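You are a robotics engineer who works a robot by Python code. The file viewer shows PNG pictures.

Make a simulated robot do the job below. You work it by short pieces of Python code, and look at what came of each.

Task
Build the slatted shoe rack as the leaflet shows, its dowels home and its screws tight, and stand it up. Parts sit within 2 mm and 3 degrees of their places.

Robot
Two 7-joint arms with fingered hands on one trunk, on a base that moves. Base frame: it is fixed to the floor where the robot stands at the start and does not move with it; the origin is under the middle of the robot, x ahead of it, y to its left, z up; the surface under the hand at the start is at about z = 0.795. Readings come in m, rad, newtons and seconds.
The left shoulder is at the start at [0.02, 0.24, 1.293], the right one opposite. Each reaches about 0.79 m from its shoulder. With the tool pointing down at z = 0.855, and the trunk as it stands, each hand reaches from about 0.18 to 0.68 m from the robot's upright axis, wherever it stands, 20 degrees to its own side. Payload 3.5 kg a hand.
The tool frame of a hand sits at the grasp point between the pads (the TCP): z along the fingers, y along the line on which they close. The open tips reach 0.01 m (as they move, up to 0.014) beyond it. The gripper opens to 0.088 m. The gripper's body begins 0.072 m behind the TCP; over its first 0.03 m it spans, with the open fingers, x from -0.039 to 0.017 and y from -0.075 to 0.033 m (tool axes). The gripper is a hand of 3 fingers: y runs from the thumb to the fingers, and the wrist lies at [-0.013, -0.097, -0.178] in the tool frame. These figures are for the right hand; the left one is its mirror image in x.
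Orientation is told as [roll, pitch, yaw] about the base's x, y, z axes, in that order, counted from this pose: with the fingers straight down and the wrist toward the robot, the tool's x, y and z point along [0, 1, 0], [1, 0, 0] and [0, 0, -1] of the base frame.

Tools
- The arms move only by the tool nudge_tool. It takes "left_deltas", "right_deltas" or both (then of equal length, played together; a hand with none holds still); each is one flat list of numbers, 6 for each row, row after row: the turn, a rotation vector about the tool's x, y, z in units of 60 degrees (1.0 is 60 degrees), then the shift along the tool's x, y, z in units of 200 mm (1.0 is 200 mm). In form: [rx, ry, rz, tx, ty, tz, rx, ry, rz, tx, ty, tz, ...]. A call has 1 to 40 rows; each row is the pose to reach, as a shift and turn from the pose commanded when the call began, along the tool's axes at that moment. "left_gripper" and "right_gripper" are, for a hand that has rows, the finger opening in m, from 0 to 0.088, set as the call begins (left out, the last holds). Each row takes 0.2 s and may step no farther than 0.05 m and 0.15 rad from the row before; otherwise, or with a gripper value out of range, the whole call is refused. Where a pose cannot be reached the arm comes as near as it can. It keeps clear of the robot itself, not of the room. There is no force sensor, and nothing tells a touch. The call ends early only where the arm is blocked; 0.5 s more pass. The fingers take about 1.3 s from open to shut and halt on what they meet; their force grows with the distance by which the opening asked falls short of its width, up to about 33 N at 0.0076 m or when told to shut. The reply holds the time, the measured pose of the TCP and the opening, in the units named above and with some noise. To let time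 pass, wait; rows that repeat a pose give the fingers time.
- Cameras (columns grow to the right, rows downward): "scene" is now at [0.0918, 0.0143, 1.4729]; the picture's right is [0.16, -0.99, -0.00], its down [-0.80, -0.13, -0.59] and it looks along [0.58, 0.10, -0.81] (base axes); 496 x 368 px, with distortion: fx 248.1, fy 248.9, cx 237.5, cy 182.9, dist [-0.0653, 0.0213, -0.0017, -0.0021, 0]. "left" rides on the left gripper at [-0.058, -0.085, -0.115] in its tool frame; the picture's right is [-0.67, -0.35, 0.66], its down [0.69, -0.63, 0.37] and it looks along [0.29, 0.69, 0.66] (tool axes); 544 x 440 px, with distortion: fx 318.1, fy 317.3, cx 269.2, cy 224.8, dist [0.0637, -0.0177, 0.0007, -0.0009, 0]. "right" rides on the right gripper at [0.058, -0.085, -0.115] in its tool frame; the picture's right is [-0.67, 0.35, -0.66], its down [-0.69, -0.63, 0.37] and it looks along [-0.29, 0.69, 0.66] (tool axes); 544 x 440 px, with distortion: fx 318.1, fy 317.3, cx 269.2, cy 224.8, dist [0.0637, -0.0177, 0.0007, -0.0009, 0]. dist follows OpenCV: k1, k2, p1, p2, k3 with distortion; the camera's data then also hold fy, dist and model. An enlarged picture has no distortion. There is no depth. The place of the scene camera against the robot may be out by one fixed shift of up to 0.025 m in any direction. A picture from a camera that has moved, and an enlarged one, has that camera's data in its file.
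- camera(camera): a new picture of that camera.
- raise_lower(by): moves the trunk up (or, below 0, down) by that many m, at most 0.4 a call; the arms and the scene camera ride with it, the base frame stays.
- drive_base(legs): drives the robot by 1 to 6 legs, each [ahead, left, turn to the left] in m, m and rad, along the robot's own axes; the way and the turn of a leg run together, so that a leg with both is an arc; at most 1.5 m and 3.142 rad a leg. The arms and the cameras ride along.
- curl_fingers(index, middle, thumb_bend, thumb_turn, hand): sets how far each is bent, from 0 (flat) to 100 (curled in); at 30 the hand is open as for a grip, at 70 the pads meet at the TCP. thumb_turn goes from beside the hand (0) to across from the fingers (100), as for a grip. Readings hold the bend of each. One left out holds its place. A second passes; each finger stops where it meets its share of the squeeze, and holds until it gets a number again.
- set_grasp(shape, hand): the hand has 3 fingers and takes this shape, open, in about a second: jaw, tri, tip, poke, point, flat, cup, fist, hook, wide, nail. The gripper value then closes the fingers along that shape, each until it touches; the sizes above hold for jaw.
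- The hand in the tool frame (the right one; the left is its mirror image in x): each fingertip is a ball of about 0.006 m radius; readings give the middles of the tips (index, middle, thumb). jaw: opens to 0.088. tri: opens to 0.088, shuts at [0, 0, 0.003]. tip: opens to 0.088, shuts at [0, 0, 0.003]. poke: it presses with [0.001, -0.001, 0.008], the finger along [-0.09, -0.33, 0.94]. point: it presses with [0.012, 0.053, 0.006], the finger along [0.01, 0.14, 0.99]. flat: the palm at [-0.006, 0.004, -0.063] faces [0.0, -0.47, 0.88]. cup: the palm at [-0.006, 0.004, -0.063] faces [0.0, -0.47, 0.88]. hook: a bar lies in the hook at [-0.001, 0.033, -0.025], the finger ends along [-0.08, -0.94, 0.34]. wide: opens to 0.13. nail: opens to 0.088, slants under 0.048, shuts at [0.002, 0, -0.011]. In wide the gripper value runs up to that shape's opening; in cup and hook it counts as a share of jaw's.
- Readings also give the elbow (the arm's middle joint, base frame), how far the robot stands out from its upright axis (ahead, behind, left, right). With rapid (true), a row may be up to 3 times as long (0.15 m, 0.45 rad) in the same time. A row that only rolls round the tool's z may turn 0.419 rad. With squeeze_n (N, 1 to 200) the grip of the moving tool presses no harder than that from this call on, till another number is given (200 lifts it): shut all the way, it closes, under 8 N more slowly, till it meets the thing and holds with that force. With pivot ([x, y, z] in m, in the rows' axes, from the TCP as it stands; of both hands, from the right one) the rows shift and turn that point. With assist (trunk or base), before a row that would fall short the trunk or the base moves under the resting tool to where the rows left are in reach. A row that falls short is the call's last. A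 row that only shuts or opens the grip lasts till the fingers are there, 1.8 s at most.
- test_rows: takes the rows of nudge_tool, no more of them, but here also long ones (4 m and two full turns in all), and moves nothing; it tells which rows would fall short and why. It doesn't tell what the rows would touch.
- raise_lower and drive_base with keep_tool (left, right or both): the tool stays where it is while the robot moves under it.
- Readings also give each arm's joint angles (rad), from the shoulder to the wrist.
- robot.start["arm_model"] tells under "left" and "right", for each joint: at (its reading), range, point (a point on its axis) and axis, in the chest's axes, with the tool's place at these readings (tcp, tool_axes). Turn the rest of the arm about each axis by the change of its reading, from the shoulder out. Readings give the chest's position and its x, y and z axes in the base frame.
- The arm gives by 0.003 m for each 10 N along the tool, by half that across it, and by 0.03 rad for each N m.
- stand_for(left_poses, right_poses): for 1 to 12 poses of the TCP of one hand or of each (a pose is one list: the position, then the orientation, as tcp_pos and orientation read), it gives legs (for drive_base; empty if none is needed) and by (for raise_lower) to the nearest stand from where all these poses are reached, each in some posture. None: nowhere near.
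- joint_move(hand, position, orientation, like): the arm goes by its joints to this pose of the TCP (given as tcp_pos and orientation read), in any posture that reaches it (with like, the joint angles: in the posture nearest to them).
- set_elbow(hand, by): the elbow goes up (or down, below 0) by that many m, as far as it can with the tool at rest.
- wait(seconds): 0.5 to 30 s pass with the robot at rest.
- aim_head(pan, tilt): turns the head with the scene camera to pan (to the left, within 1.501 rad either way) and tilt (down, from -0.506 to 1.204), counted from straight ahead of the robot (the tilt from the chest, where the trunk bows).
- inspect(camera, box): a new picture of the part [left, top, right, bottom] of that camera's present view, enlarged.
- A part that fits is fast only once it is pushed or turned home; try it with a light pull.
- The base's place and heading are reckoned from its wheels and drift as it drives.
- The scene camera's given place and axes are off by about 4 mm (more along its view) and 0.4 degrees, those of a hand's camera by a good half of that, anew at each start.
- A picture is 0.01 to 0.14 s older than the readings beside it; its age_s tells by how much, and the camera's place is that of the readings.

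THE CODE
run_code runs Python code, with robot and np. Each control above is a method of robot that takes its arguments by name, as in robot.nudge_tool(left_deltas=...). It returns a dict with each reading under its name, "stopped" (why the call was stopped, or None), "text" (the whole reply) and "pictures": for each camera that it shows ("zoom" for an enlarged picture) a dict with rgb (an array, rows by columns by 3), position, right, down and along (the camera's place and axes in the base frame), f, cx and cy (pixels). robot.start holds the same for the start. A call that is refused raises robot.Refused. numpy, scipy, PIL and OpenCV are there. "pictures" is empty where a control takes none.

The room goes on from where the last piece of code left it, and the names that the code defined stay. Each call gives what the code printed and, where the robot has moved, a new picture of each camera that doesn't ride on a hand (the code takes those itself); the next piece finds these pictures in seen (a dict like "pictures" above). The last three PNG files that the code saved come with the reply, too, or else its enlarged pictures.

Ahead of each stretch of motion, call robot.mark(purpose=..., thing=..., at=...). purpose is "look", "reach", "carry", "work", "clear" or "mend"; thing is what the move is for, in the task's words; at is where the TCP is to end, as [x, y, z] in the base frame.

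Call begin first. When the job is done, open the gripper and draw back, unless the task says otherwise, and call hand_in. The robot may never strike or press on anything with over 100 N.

Request:
begin()

```text
The code runs in /workdir/runs/start0.
clock: 0.0
left_tcp_pos: [0.3775, 0.1481, 1.039]
left_orientation: [-0.001, 0.002, 0.001]
left_grip_width: 0.0878
left_shape: jaw
left_bend: [30.0, 30.0, 30.0, 97.0]
left_fingertips: [[-0.0046, 0.0487, 0.0027], [0.0094, 0.0499, 0.0034], [0.0005, -0.0495, 0.0007]]
left_joint angles: [0.192, -0.082, -0.222, 2.347, 0.703, -2.412, 1.059]
left_elbow: [0.0937, 0.2077, 1.0005]
right_tcp_pos: [0.4034, -0.2115, 1.0946]
right_orientation: [0.0, 0.001, 0.0]
right_grip_width: 0.0875
right_shape: jaw
right_bend: [30.0, 30.0, 30.0, 97.0]
right_fingertips: [[0.0053, 0.0498, 0.0016], [-0.0093, 0.0504, 0.0024], [0.0002, -0.0493, 0.0014]]
right_joint angles: [0.435, -0.15, 0.148, 2.346, 1.105, -2.855, 1.134]
right_elbow: [0.1589, -0.1877, 1.0315]
trunk travel left (down, up): [-0.367, 0.088]
robot x, y, heading: [-0.0019, 0.0001, 0.001]
stands out: [0.467, 0.23, 0.3, 0.308]
chest position: [-0.0214, -0.0002, 1.2931]
chest axes: [[0.9997, 0.0, -0.0232], [0.0, 1.0, 0.0001], [0.0232, -0.0001, 0.9997]]
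head pan, tilt: [0.161, 0.918]
at 0 s; pictures: scene
```

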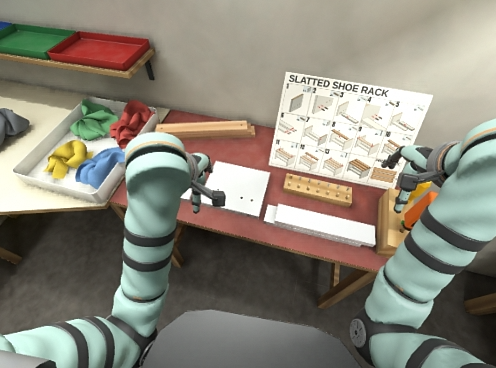

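```python
print(robot.start.keys())
print(robot.start['arm_model'])
from PIL import Image
def save(p,name,scale=1):
    im=Image.fromarray(p['rgb'])
    if scale!=1: im=im.resize((int(im.width*scale),int(im.height*scale)),Image.LANCZOS)
    im.save(name)
r=robot.inspect(camera='scene',box=[265,60,440,195])
p=r['pictures']['zoom']; print({k:(v if k!='rgb' else v.shape) for k,v in p.items()})
save(p,'a.png')
print(r['text'])
```

```text
dict_keys(['stopped', 'text', 'clock', 'left_tcp_pos', 'left_orientation', 'left_grip_width', 'left_shape', 'left_bend', 'left_fingertips', 'left_joint angles', 'left_elbow', 'right_tcp_pos', 'right_orientation', 'right_grip_width', 'right_shape', 'right_bend', 'right_fingertips', 'right_joint angles', 'right_elbow', 'trunk travel left (down, up)', 'robot x, y, heading', 'stands out', 'chest position', 'chest axes', 'head pan, tilt', 'pictures', 'arm_model'])
{'left': {'at': [0.19216, -0.08255, -0.22148, 2.34677, 0.70302, -2.41222, 1.06011], 'range': [[-1.15192, 2.96706], [-0.40143, 2.56563], [-2.56563, 2.56563], [0.03491, 2.51327], [-2.86234, 2.86234], [-2.86234, 2.86234], [-3.00197, 3.00197]], 'point': [[0.0382, 0.1731, 0.0011], [0.042, 0.2404, 0.0015], [0.0582, 0.2325, -0.087], [0.123, 0.2061, -0.288], [0.1958, 0.1865, -0.2286], [0.3021, 0.1605, -0.068], [0.3362, 0.1605, -0.1111]], 'axis': [[0.0004, -0.9554, -0.2955], [0.9813, -0.0564, 0.1838], [-0.1786, 0.0875, 0.98], [-0.2852, -0.9579, 0.0336], [-0.5471, 0.1339, -0.8263], [-0.9026, -0.4236, -0.0764], [-0.6203, -0.0005, 0.7844]], 'slides': [False, False, False, False, False, False, False], 'tcp': [0.4031, 0.1479, -0.2435], 'tool_axes': [[-0.0004, 1.0, 0.0003], [0.9997, 0.0004, 0.0233], [0.0233, 0.0003, -0.9997]]}, 'right': {'at': [0.43511, -0.1508, 0.14818, 2.3452, 1.10427, -2.85536, 1.13411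], 'range': [[-1.15192, 2.96706], [-0.40143, 2.56563], [-2.56563, 2.56563], [0.03491, 2.51327], [-2.86234, 2.86234], [-2.86234, 2.86234], [-3.00197, 3.00197]], 'point': [[0.0382, -0.1729, 0.0012], [0.0466, -0.2398, 0.003], [0.081, -0.224, -0.0791], [0.1879, -0.1877, -0.2594], [0.2505, -0.1971, -0.1873], [0.3271, -0.2238, -0.0106], [0.3611, -0.2238, -0.0538]], 'axis': [[-0.0004, -0.9553, 0.2956], [-0.9063, -0.1246, -0.4039], [0.3807, 0.1749, -0.908], [0.048, -0.9844, -0.1695], [0.394, -0.1373, 0.9088], [0.9256, -0.3668, 0.0937], [0.6196, -0.0007, -0.7849]], 'slides': [False, False, False, False, False, False, False], 'tcp': [0.4279, -0.2112, -0.1862], 'tool_axes': [[0.0006, 1.0, -0.0004], [0.9998, -0.0006, 0.0224], [0.0224, -0.0004, -0.9997]]}}
{'position': array([0.0918, 0.0143, 1.4729]), 'right': array([ 0.1599, -0.9871, -0.0038]), 'down': array([-0.7983, -0.1271, -0.5887]), 'along': array([ 0.5806,  0.0972, -0.8083]), 'f': 649.9, 'cx': -66.8, 'cy': 335.0, 'age_s': 0.031, 'rgb': (369, 496, 3)}
2.62 times; it has an f, cx and cy of its own
at 0 s; pictures: a.png
```

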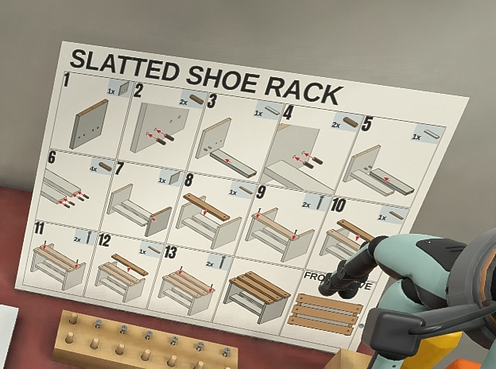

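```python
def zoom(box,name=None,cam='scene',scale=2):
    r=robot.inspect(camera=cam,box=[int(b) for b in box]); p=r['pictures']['zoom']
    if name: save(p,name,scale)
    return p
zoom([278,78,350,132],'a.png'); zoom([345,82,425,142],'b.png'); zoom([270,110,350,170],'c.png')
```

```text
at 0 s; pictures: a.png, b.png, c.png
```

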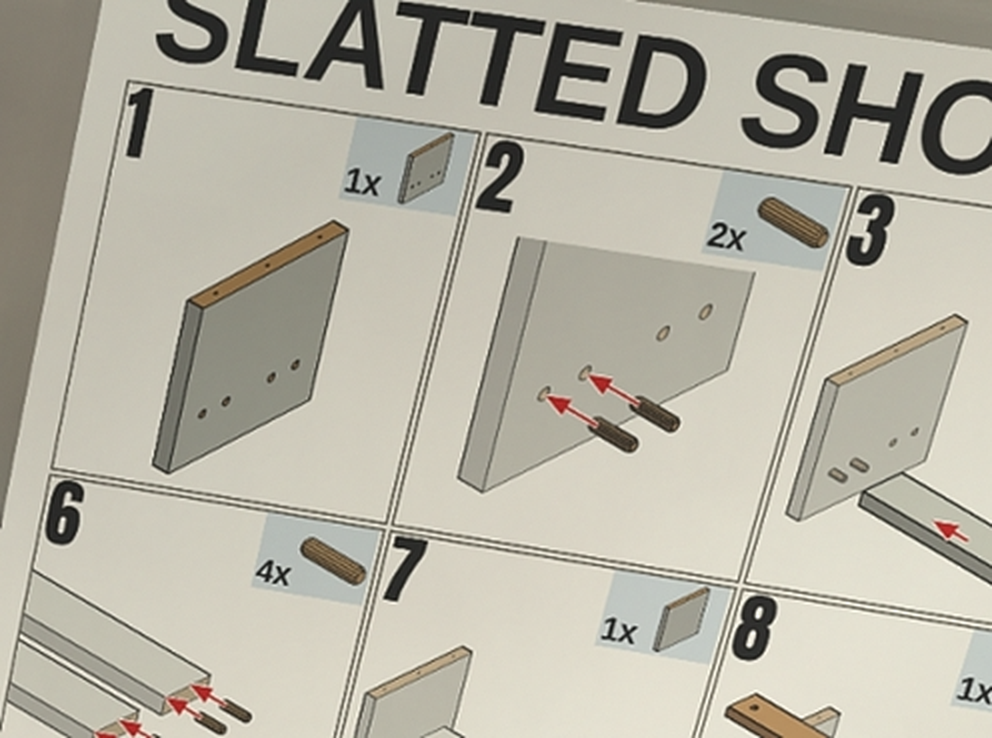

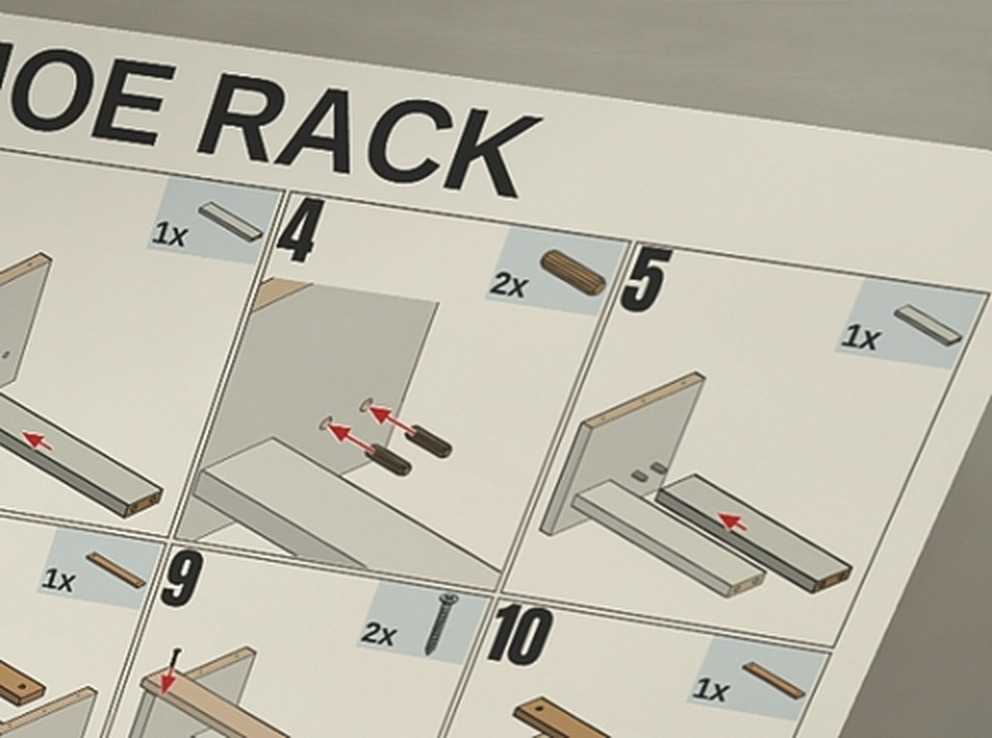

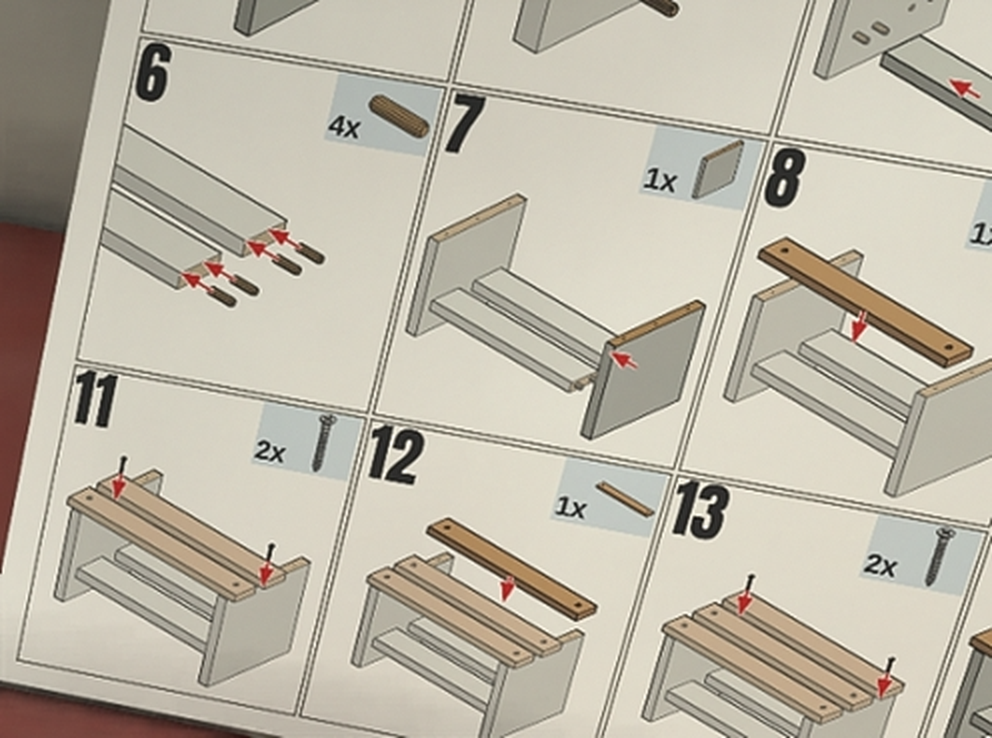

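```python
zoom([330,125,410,190],'a.png'); zoom([150,110,290,225],'b.png'); zoom([260,165,400,265],'c.png')
```

```text
at 0 s; pictures: a.png, b.png, c.png
```

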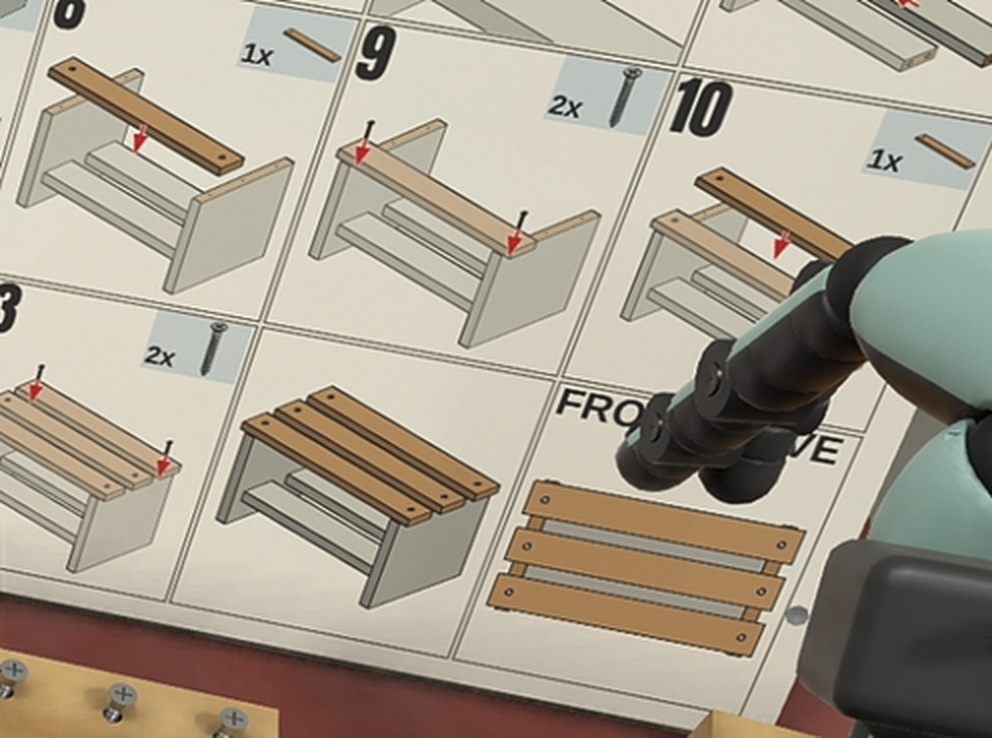

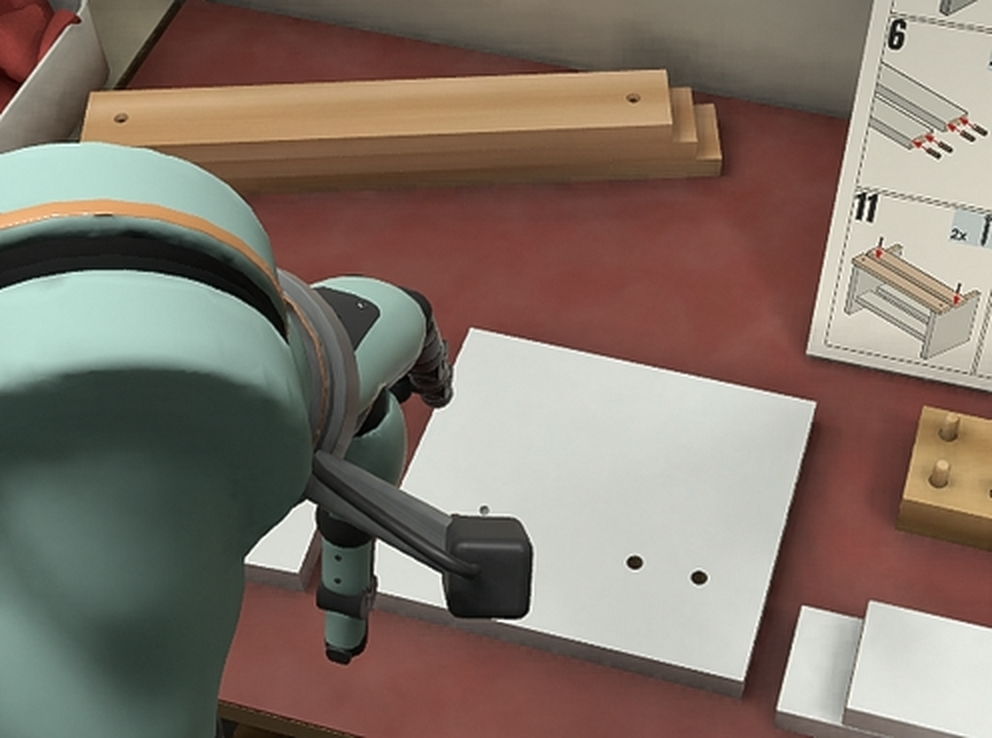

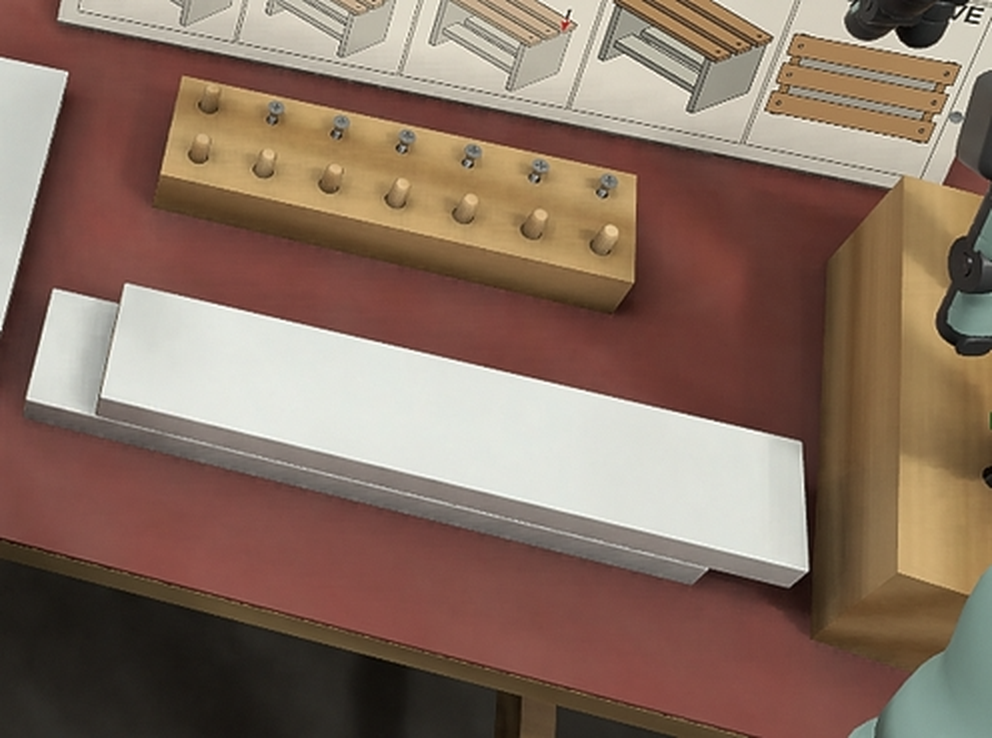

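```python
zoom([360,160,480,270],'a.png')
for c,n in (('left','b.png'),('right','c.png')):
    r=robot.camera(camera=c); p=r['pictures'][c]; save(p,n,2); print({k:(v if k!='rgb' else v.shape) for k,v in p.items()})
print({k:(v if k!='rgb' else v.shape) for k,v in robot.start['pictures']['scene'].items()})
```

```text
{'position': array([0.2922, 0.0886, 1.1537]), 'right': array([-0.3482, -0.6704, -0.6552]), 'down': array([-0.6312,  0.6844, -0.3649]), 'along': array([ 0.6931,  0.2865, -0.6614]), 'f': 318.1, 'cx': 269.2, 'cy': 224.8, 'fy': 317.3, 'dist': array([ 0.0637, -0.0177,  0.0007, -0.0009,  0.    ]), 'model': 'radial', 'age_s': 0.032, 'rgb': (440, 544, 3)}
{'position': array([ 0.3202, -0.1537,  1.2088]), 'right': array([ 0.3495, -0.6705,  0.6544]), 'down': array([-0.6311, -0.6847, -0.3645]), 'along': array([ 0.6925, -0.2856, -0.6625]), 'f': 318.1, 'cx': 269.2, 'cy': 224.8, 'fy': 317.3, 'dist': array([ 0.0637, -0.0177,  0.0007, -0.0009,  0.    ]), 'model': 'radial', 'age_s': 0.029, 'rgb': (440, 544, 3)}
{'position': array([0.0918, 0.0143, 1.4729]), 'right': array([ 0.1599, -0.9871, -0.0038]), 'down': array([-0.7983, -0.1271, -0.5887]), 'along': array([ 0.5806,  0.0972, -0.8083]), 'f': 248.1, 'cx': 237.5, 'cy': 182.9, 'fy': 248.9, 'dist': array([-0.0653,  0.0213, -0.0017, -0.0021,  0.    ]), 'model': 'radial', 'age_s': 0.031, 'rgb': (368, 496, 3)}
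at 0 s; pictures: a.png, b.png, c.png
```

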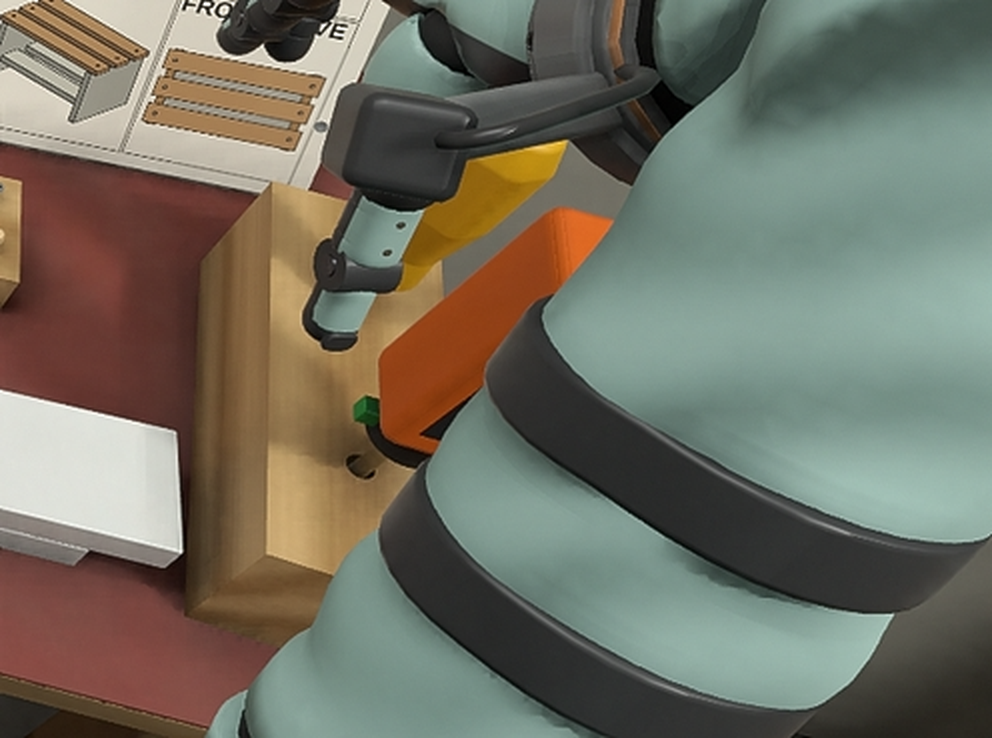

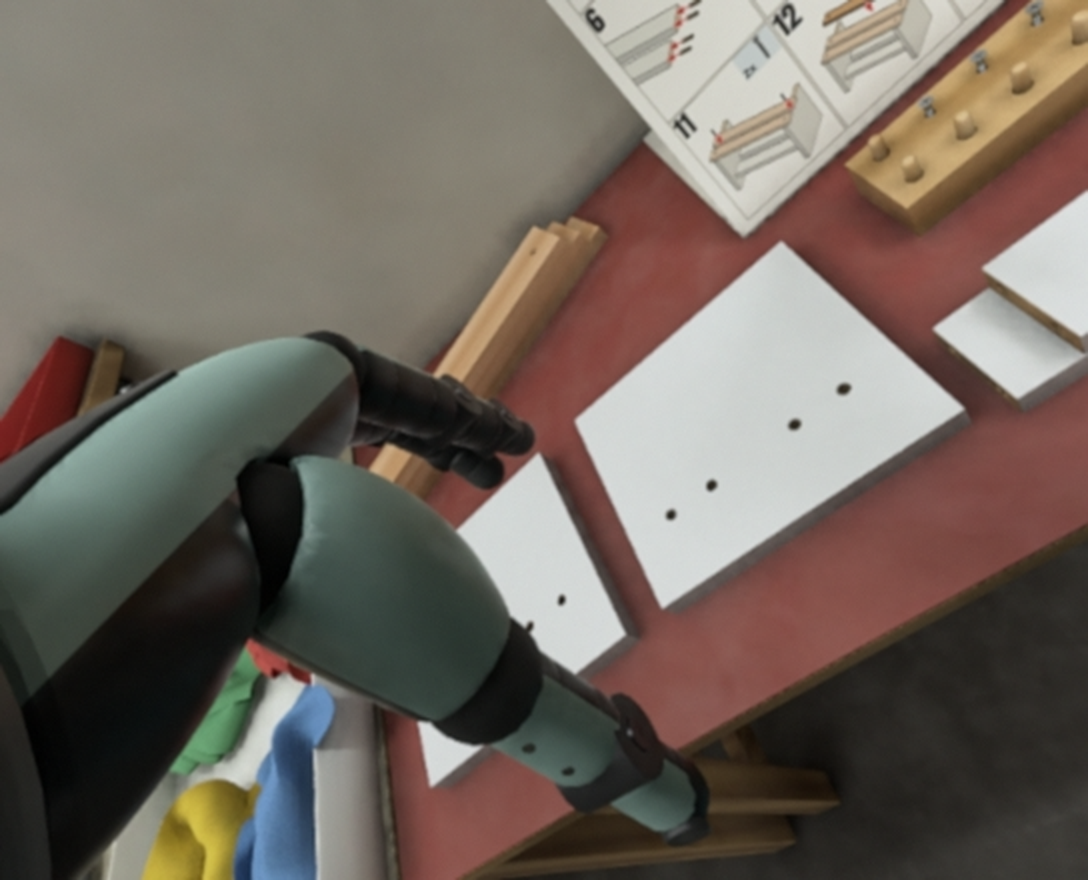

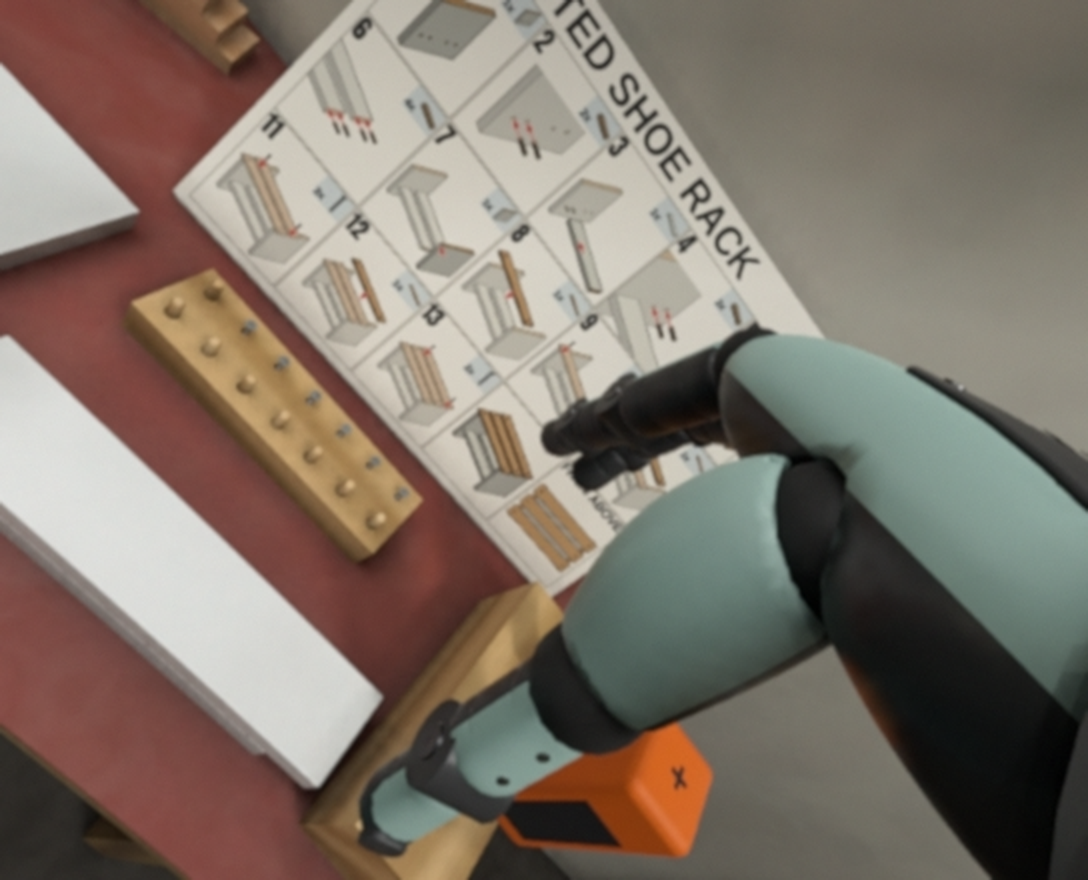

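```python
import cv2, time
from scipy.spatial.transform import Rotation as Rot
np.set_printoptions(precision=4,suppress=True,linewidth=160)
def camR(p): 
    R=np.array([p['right'],p['down'],p['along']]).T
    u,s,vt=np.linalg.svd(R); return u@vt
def camK(p): return np.array([[p['f'],0,p['cx']],[0,p.get('fy',p['f']),p['cy']],[0,0,1.]])
def camD(p): return np.array(p.get('dist',np.zeros(5)),float)
def ray(p,uv,s=1):
    uv=np.array(uv,float)
    uv=(uv+0.5)/s-0.5
    n=cv2.undistortPoints(uv.reshape(1,1,2),camK(p),camD(p)).ravel()
    d=camR(p)@np.array([n[0],n[1],1]); return np.array(p['position']),d/np.linalg.norm(d)
def onz(p,uv,z,s=1):
    o,d=ray(p,uv,s); return o+d*(z-o[2])/d[2]
def proj(p,X,s=1):
    X=np.atleast_2d(np.array(X,float)); c=(X-p['position'])@camR(p)
    uv,_=cv2.projectPoints(c,np.zeros(3),np.zeros(3),camK(p),camD(p)); return (uv.reshape(-1,2)+0.5)*s-0.5
def tri(rays):
    A=np.zeros((3,3));b=np.zeros(3)
    for o,d in rays:
        M=np.eye(3)-np.outer(d,d);A+=M;b+=M@o
    X=np.linalg.solve(A,b)
    return X,[float(np.linalg.norm(np.cross(X-o,d))) for o,d in rays]
L0=robot.camera(camera='left')['pictures']['left']; R0=robot.camera(camera='right')['pictures']['right']; S0=robot.camera(camera='scene')['pictures']['scene']
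zr=zoom([140,280,380,440],'a.png','right')
zl=zoom([180,90,420,330],'b.png','left')
zs=zoom([395,170,460,240],'c.png')
```

```text
at 0 s; pictures: a.png, b.png, c.png
```

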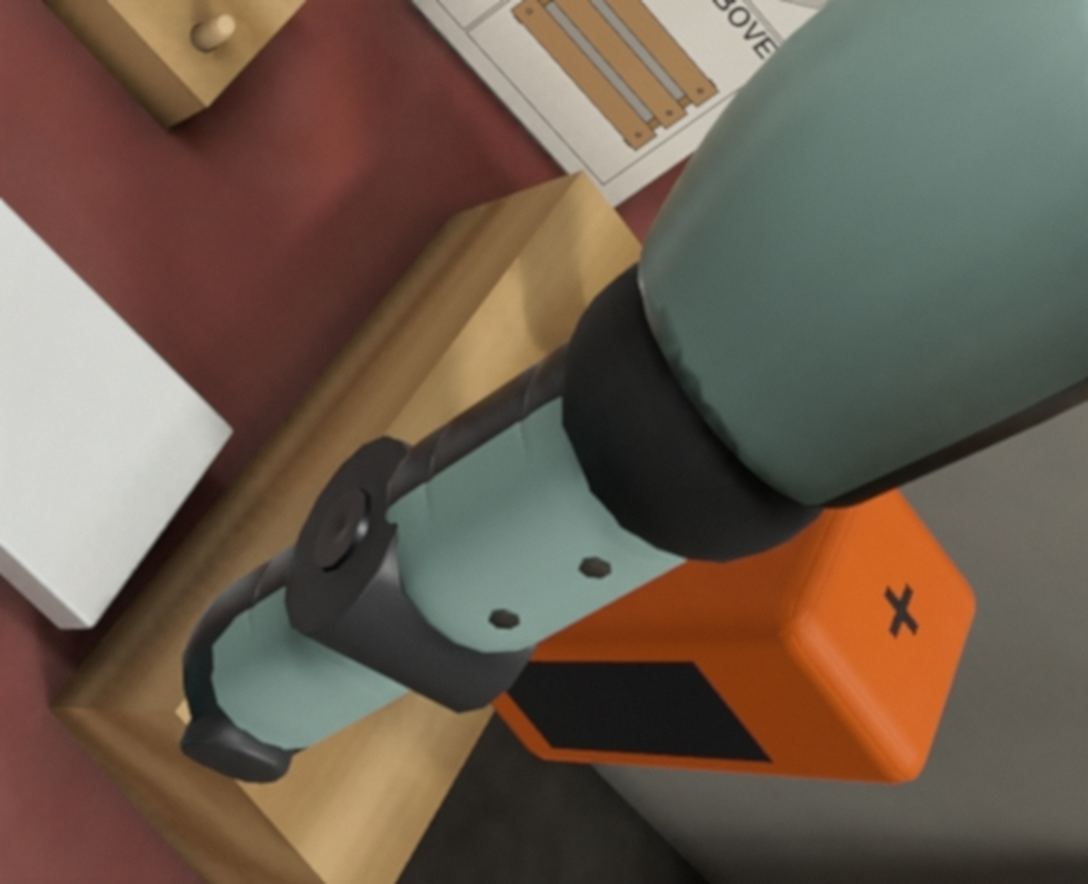

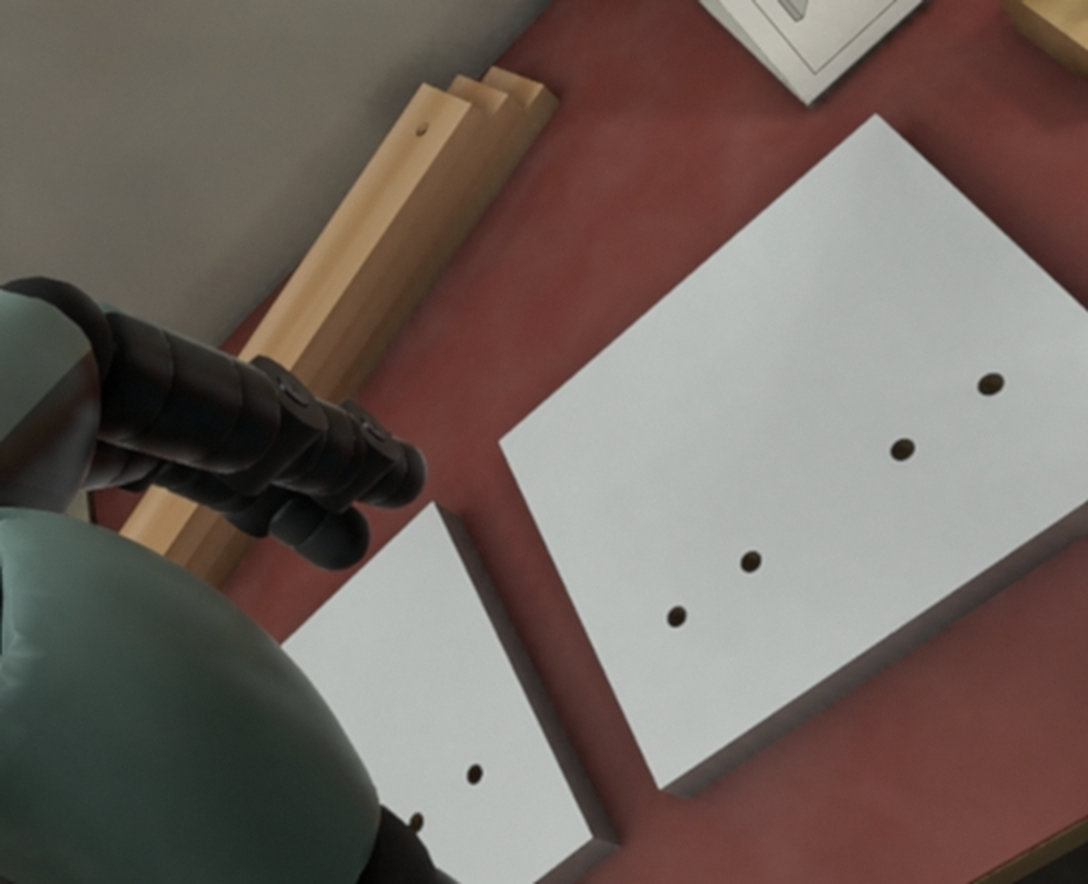

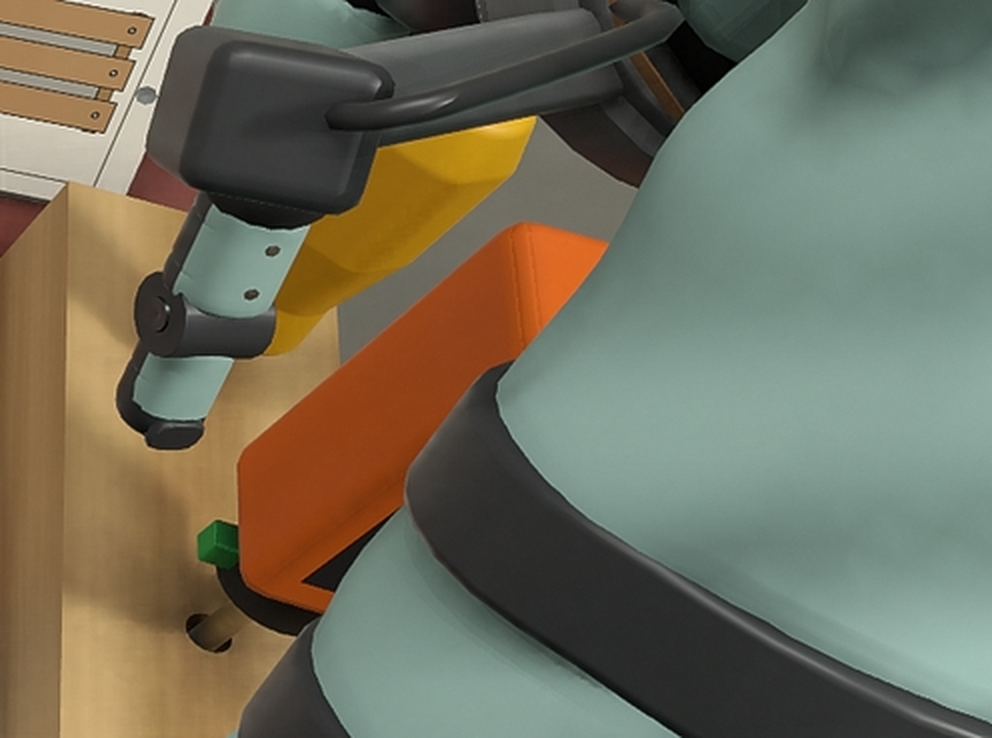

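```python
zs1=zoom([150,110,290,225]); zs2=zoom([260,165,400,265])
# panel A corners
for nm,obs in dict(
  A_far_right=[(L0,(783,241)),(R0,(139,211)),(zs1,(816,403))],
  A_far_left=[(L0,(575,421)),(zs1,(471,327))],
  A_near_right=[(L0,(967,412)),(zs1,(743,680))],
  h4=[(L0,(843,389)),(zs1,(699,577))],
  h3=[(L0,(794,425)),(zs1,(635,562))],
  blk=[(L0,(845,165)),(R0,(214,269)),(zs2,(183,76))],
  blk2=[(L0,(915,207)),(R0,(131,303)),(zs2,(160,174))],
  rail=[(L0,(982,269)),(R0,(8,335)),(zs2,(124,284))],
  railR=[(R0,(383,697)),(zs2,(802,441))],
  slat=[(L0,(533,251)),(zs1,(633,98))],
  leaf=[(L0,(745,235)),(R0,(173,191)),(zs1,(806,354))],
  ).items():
    rs=[ray(p,uv,2) for p,uv in obs]
    print(nm,tri(rs), tri(rs[:2])[0] if len(rs)==3 else '')
for uv in [(783,241),(575,421),(663,607),(967,412),(843,389),(794,425),(711,485),(671,515),(541,453),(626,636),(431,786),(562,600)]:
    print(uv,onz(L0,uv,0.811,2))
print(robot.camera(camera='scene')['text'])
```

```text
A_far_right (array([0.6198, 0.0011, 0.8176]), [0.006578360506160062, 0.0031336524764522147, 0.00943461063679697]) [0.6236 0.0065 0.8119]
A_far_left (array([0.652 , 0.1925, 0.8066]), [0.007034095888600584, 0.007034095888600567]) 
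A_near_right (array([0.4869, 0.0126, 0.7457]), [0.003720882932285806, 0.003720882932285874]) 
h4 (array([0.5734, 0.0432, 0.7073]), [0.00036058198918820347, 0.00036058198918830143]) 
h3 (array([0.6079, 0.0848, 0.6599]), [0.0003183845008137436, 0.00031838450081374595]) 
blk (array([ 0.622 , -0.0531,  0.8238]), [0.006660110836913799, 0.004356835133669443, 0.01068419062587804]) [ 0.6246 -0.0477  0.8198]
blk2 (array([ 0.5581, -0.0464,  0.8273]), [0.005758926385849563, 0.003827626261579535, 0.00905959973158751]) [ 0.5594 -0.0417  0.8237]
rail (array([ 0.4946, -0.0326,  0.8325]), [0.006209897218402031, 0.0038401838298510586, 0.009645522308829878]) [ 0.4966 -0.0273  0.8289]
railR (array([ 0.4454, -0.2981,  0.8689]), [0.008649939051610505, 0.008649939051610211]) 
slat (array([0.8509, 0.1313, 0.8133]), [0.006974449333602273, 0.006974449333602348]) 
leaf (array([0.6624, 0.0087, 0.8056]), [0.00646884481118655, 0.0030034528630425625, 0.009253266085939748]) [0.6667 0.0141 0.7998]
(783, 241) [0.6243 0.0063 0.811 ]
(575, 421) [0.6451 0.1977 0.811 ]
(663, 607) [0.4758 0.2153 0.811 ]
(967, 412) [0.4526 0.0262 0.811 ]
(843, 389) [0.5078 0.0537 0.811 ]
(794, 425) [0.511 0.086 0.811]
(711, 485) [0.5178 0.1459 0.811 ]
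(671, 515) [0.5209 0.1779 0.811 ]
(541, 453) [0.6471 0.2367 0.811 ]
(626, 636) [0.477  0.2464 0.811 ]
(431, 786) [0.4876 0.4366 0.811 ]
(562, 600) [0.5286 0.2767 0.811 ]
taken
at 0 s; pictures: 018_zoom.png, 019_zoom.png
```

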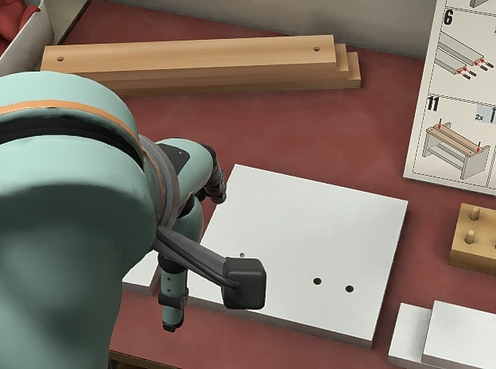

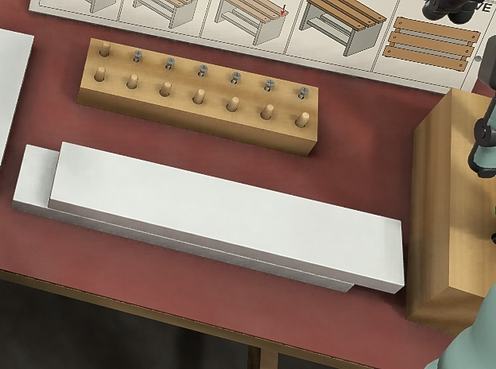

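```python
from scipy.optimize import least_squares
pts=[((0.6236,0.0065,0.8119),zs1,(816,403)),((0.6246,-0.0477,0.8198),zs2,(183,76)),((0.5594,-0.0417,0.8237),zs2,(160,174)),((0.4966,-0.0273,0.8289),zs2,(124,284)),((0.6667,0.0141,0.7998),zs1,(806,354))]
for uv,uv2 in [((575,421),(471,327)),((967,412),(743,680)),((843,389),(699,577)),((794,425),(635,562)),((626,636),(301,573))]:
    pts.append((onz(L0,uv,0.812,2),zs1,uv2))
pts.append((onz(R0,(383,697),0.828,2),zs2,(802,441)))
def res(x):
    out=[]
    for X,p,uv in pts:
        o,d=ray(p,uv,2); d=Rot.from_rotvec(x[3:]).apply(d)
        out+=list(np.cross(np.array(X)-o-x[:3],d))
    return np.r_[out,x[3:]*0.15]
s=least_squares(res,np.zeros(6)); print(s.x, np.abs(res(s.x)[:-3]).reshape(-1,3).max(1))
SSH=s.x.copy()
def fix(p):
    q=dict(p); q['position']=p['position']+SSH[:3]
    for k in('right','down','along'): q[k]=Rot.from_rotvec(SSH[3:]).apply(p[k])
    return q
a=fix(zs1);b=fix(zs2)
print('rail top',[onz(b,uv,0.827,2) for uv in [(124,284),(802,441),(808,571),(99,398)]])
print('rail low',[onz(b,uv,0.811,2) for uv in [(53,289),(26,400),(707,568)]], onz(b,(25,416),0.795,2), onz(b,(693,584),0.795,2))
print('block',[onz(b,uv,0.823,2) for uv in [(183,76),(160,174),(636,174),(634,282)]], onz(b,(153,206),0.795,2), onz(b,(614,313),0.795,2))
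print('stand',onz(b,(811,637),0.795,2),onz(b,(828,263),0.795,2))
for z in (0.87,0.88,0.89,0.9): print(z,onz(b,(897,573),z,2),onz(b,(903,176),z,2))
print('slat',[onz(a,uv,0.831,2) for uv in [(90,92),(666,70),(672,124),(633,98),(121,118)]],onz(a,(721,175),0.795,2))
print('table edge',onz(b,(0,541),0.795,2),onz(b,(850,730),0.795,2), 'back',onz(a,(190,3),0.795,2),onz(a,(840,118),0.795,2))
print('leaf',onz(a,(806,354),0.797,2),onz(b,(900,187),0.797,2))
print('left edge',onz(L0,(401,878),0.795,2),onz(L0,(383,715),0.795,2))
```

```text
[ 0.0034  0.0136 -0.0095 -0.0005 -0.0011  0.0036] [0.0004 0.0006 0.0014 0.0012 0.0007 0.0011 0.0013 0.0008 0.0006 0.0007 0.001 ]
rail top [array([ 0.4963, -0.0272,  0.827 ]), array([ 0.4658, -0.3087,  0.827 ]), array([ 0.4078, -0.3018,  0.827 ]), array([ 0.4386, -0.0206,  0.827 ])]
rail low [array([0.4986, 0.0028, 0.811 ]), array([0.4411, 0.0091, 0.811 ]), array([ 0.4103, -0.2701,  0.811 ])] [0.4418 0.0083 0.795 ] [ 0.41   -0.2708  0.795 ]
block [array([ 0.6212, -0.0478,  0.823 ]), array([ 0.5612, -0.04  ,  0.823 ]), array([ 0.5968, -0.2576,  0.823 ]), array([ 0.5364, -0.2503,  0.823 ])] [ 0.5623 -0.0407  0.795 ] [ 0.5372 -0.2517  0.795 ]
stand [ 0.3947 -0.3149  0.795 ] [ 0.5809 -0.3527  0.795 ]
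0.87 [ 0.3911 -0.3115  0.87  ] [ 0.5773 -0.3493  0.87  ]
0.88 [ 0.3861 -0.3058  0.88  ] [ 0.5692 -0.3429  0.88  ]
0.89 [ 0.3812 -0.3001  0.89  ] [ 0.5611 -0.3366  0.89  ]
0.9 [ 0.3762 -0.2944  0.9   ] [ 0.5529 -0.3302  0.9   ]
slat [array([0.7754, 0.4581, 0.831 ]), array([0.8504, 0.1198, 0.831 ]), array([0.8033, 0.1095, 0.831 ]), array([0.8222, 0.1357, 0.831 ]), array([0.7563, 0.4318, 0.831 ])] [0.8034 0.0785 0.795 ]
table edge [0.3823 0.0127 0.795 ] [ 0.3586 -0.3236  0.795 ] back [0.9098 0.4482 0.795 ] [0.8658 0.0115 0.795 ]
leaf [0.6687 0.015  0.797 ] [ 0.6297 -0.393   0.797 ]
left edge [0.4579 0.5008 0.795 ] [0.5763 0.4892 0.795 ]
at 0 s; pictures: none, as the robot has not moved
```

```python
r=robot.camera(camera='right'); print(r.keys())
zd=zoom([55,125,150,215],'a.png','right')
zd2=zoom([415,10,525,120],'b.png','left')
zd3=zoom([280,168,330,205],'c.png')
```

```text
dict_keys(['stopped', 'text', 'taken', 'pictures'])
at 0 s; pictures: a.png, b.png, c.png
```

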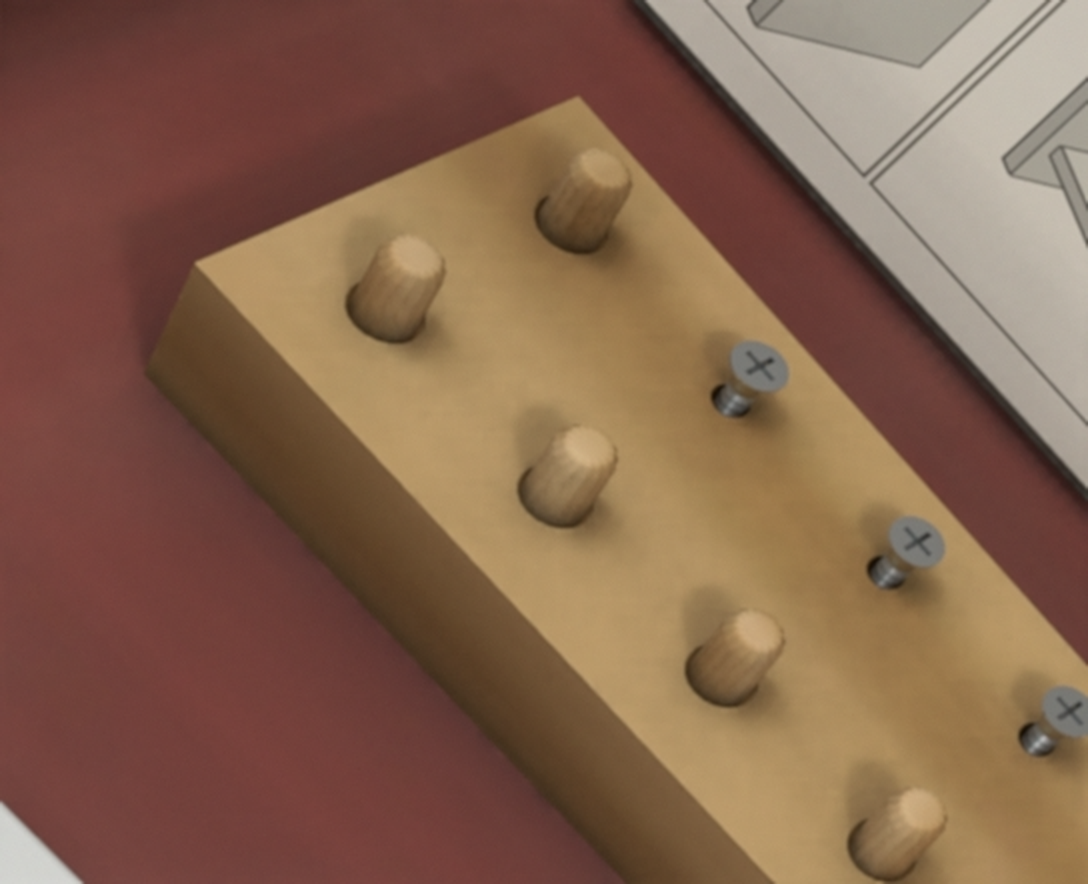

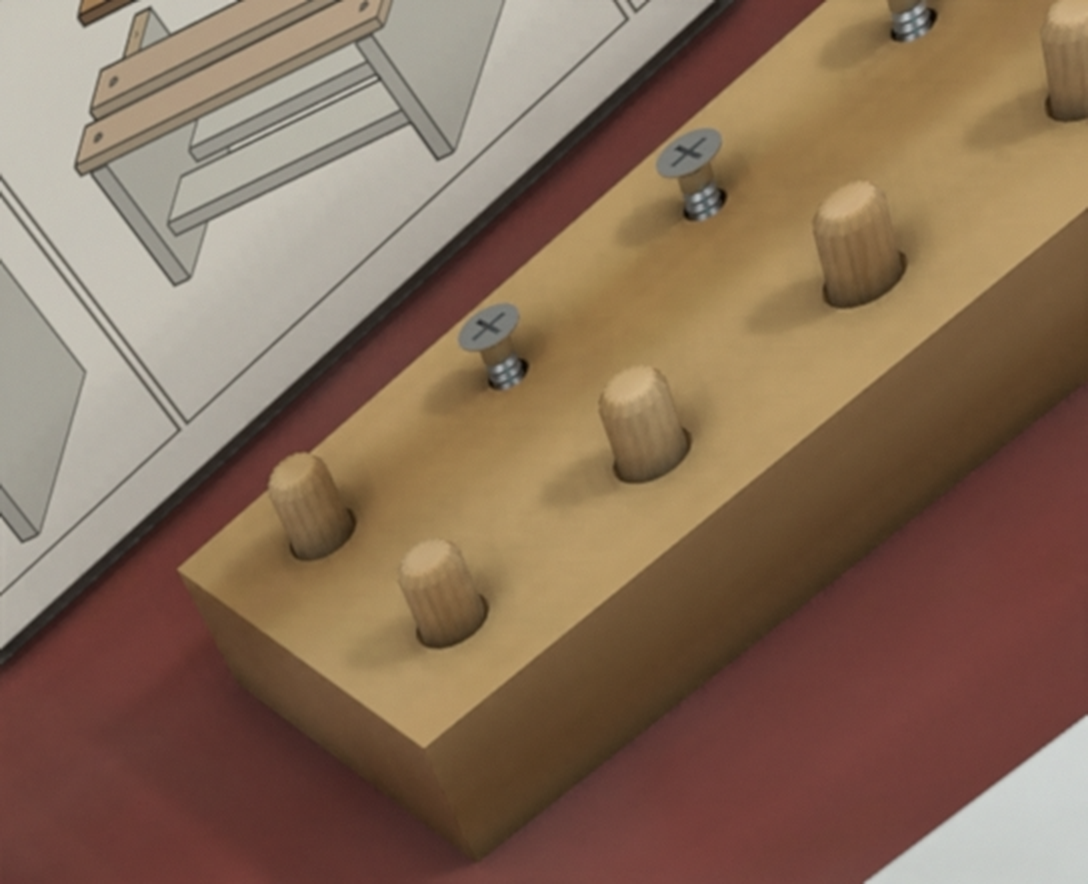

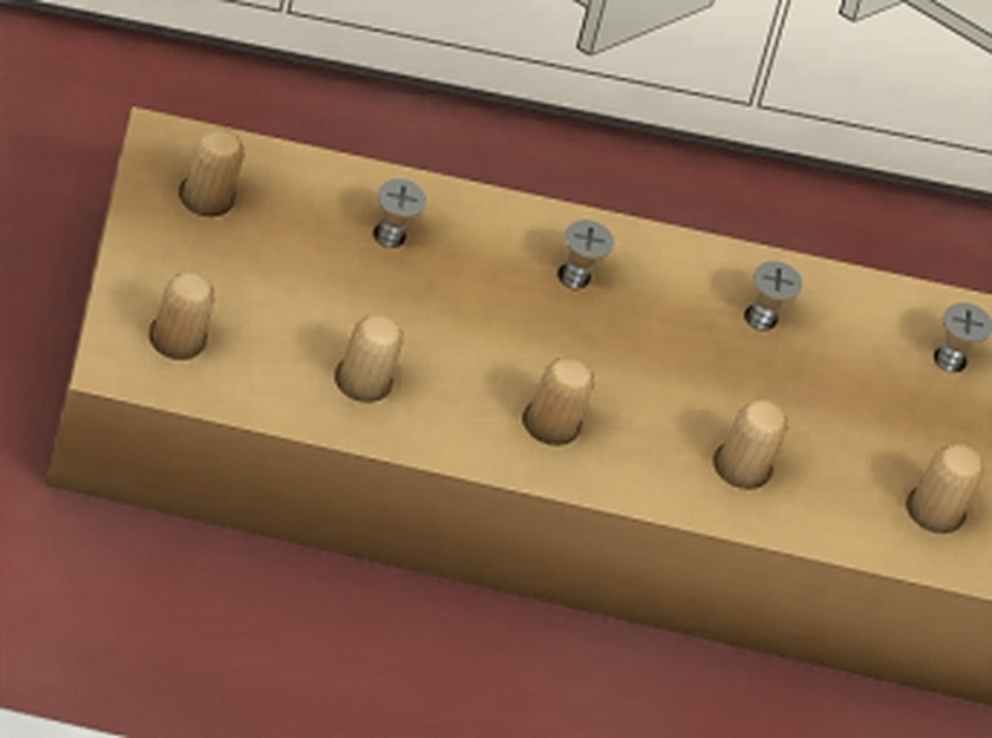

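```python
z3=fix(zd3)
for nm,(u,v,w) in dict(d_back=((604,169),(298,468),(220,143)),d0=((416,257),(429,556),(191,287)),d1=((590,447),(634,385),(378,330)),d2=((759,630),(847,202),(571,373)),
   s0=((759,365),(489,328),(402,198)),s1=((917,541),(689,152),(589,240)),c1=((579,96),(179,570),(132,107)),c2=((195,263),(426,748),(70,390)),c2b=((146,373),(478,861),(48,483)),
   hole0=((386,306),(451,617),(179,334)),holes0=((731,400),(507,373),(389,234))).items():
    X,e=tri([ray(zd,u,2),ray(zd2,v,2)]); X2,e2=tri([ray(zd,u,2),ray(zd2,v,2),ray(z3,w,2)])
    print(nm,X,np.round(e,4),X2,np.round(e2,4))
AM=robot.start['arm_model']
def expm(w): return Rot.from_rotvec(w).as_matrix()
def fk(h,q,full=False):
    m=AM[h]; R=np.eye(3); t=np.zeros(3); P=[];A=[]
    for i in range(7):
        a=np.array(m['axis'][i]);a=a/np.linalg.norm(a);p=np.array(m['point'][i])
        P.append(R@p+t);A.append(R@a)
        Ri=expm(a*(q[i]-m['at'][i])); t=t+R@(p-Ri@p); R=R@Ri
    T=np.array(m['tool_axes']).T; u,s,vt=np.linalg.svd(T);T=u@vt
    x=R@np.array(m['tcp'])+t
    return (x,R@T,np.array(P),np.array(A)) if full else (x,R@T)
RD=np.array([[0,1,0],[1,0,0],[0,0,-1.]]).T
def ori2R(o): return Rot.from_euler('xyz',o).as_matrix()@RD
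def R2ori(R): return Rot.from_matrix(R@RD.T).as_euler('xyz')
ST=dict(robot.start)
def chest(st=None):
    st=st or ST; return np.array(st['chest position']),np.array(st['chest axes']).T
for h in('left','right'):
    c,C=chest(); x,R=fk(h,ST[h+'_joint angles']); print(c+C@x,R2ori(C@R),ST[h+'_tcp_pos'])
    c,C=chest(); print(c+C.T@x)
```

```text
d_back [ 0.606  -0.0609  0.8354] [0.0002 0.0002] [ 0.6059 -0.0608  0.8353] [0.0002 0.0003 0.0001]
d0 [ 0.5762 -0.0573  0.8347] [0.0002 0.0002] [ 0.5761 -0.0573  0.8347] [0.0001 0.0003 0.0002]
d1 [ 0.5726 -0.0874  0.8346] [0.0002 0.0002] [ 0.5725 -0.0873  0.8345] [0.0001 0.0003 0.0002]
d2 [ 0.5694 -0.1173  0.8346] [0.0004 0.0004] [ 0.5692 -0.1175  0.8345] [0.0002 0.0006 0.0005]
s0 [ 0.604  -0.0909  0.8297] [0.0003 0.0003] [ 0.6038 -0.0911  0.8298] [0.0002 0.0005 0.0005]
s1 [ 0.6003 -0.1212  0.83  ] [0.0005 0.0005] [ 0.6001 -0.1214  0.83  ] [0.0003 0.0007 0.0006]
c1 [ 0.6237 -0.0475  0.8202] [0.0002 0.0002] [ 0.6236 -0.0477  0.8202] [0.0001 0.0003 0.0003]
c2 [ 0.5632 -0.0404  0.8206] [0.0002 0.0002] [ 0.563  -0.0405  0.8206] [0.     0.0004 0.0004]
c2b [ 0.5635 -0.0406  0.7927] [0.0002 0.0002] [ 0.5634 -0.0408  0.7928] [0.0001 0.0003 0.0004]
hole0 [ 0.5764 -0.0569  0.8218] [0.0002 0.0002] [ 0.5762 -0.0571  0.8219] [0.0001 0.0005 0.0005]
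holes0 [ 0.6033 -0.0908  0.8208] [0.0005 0.0005] [ 0.6031 -0.0909  0.8208] [0.0003 0.0007 0.0004]
[0.3759 0.1478 1.0403] [ 0.0014 -0.0003 -0.0009] [0.3775, 0.1481, 1.039]
[0.3872 0.1477 1.059 ]
[ 0.402  -0.2115  1.0972] [-0.0005 -0.0002 -0.0001] [0.4034, -0.2115, 1.0946]
[ 0.4107 -0.2115  1.1171]
at 0 s; pictures: none, as the robot has not moved
```

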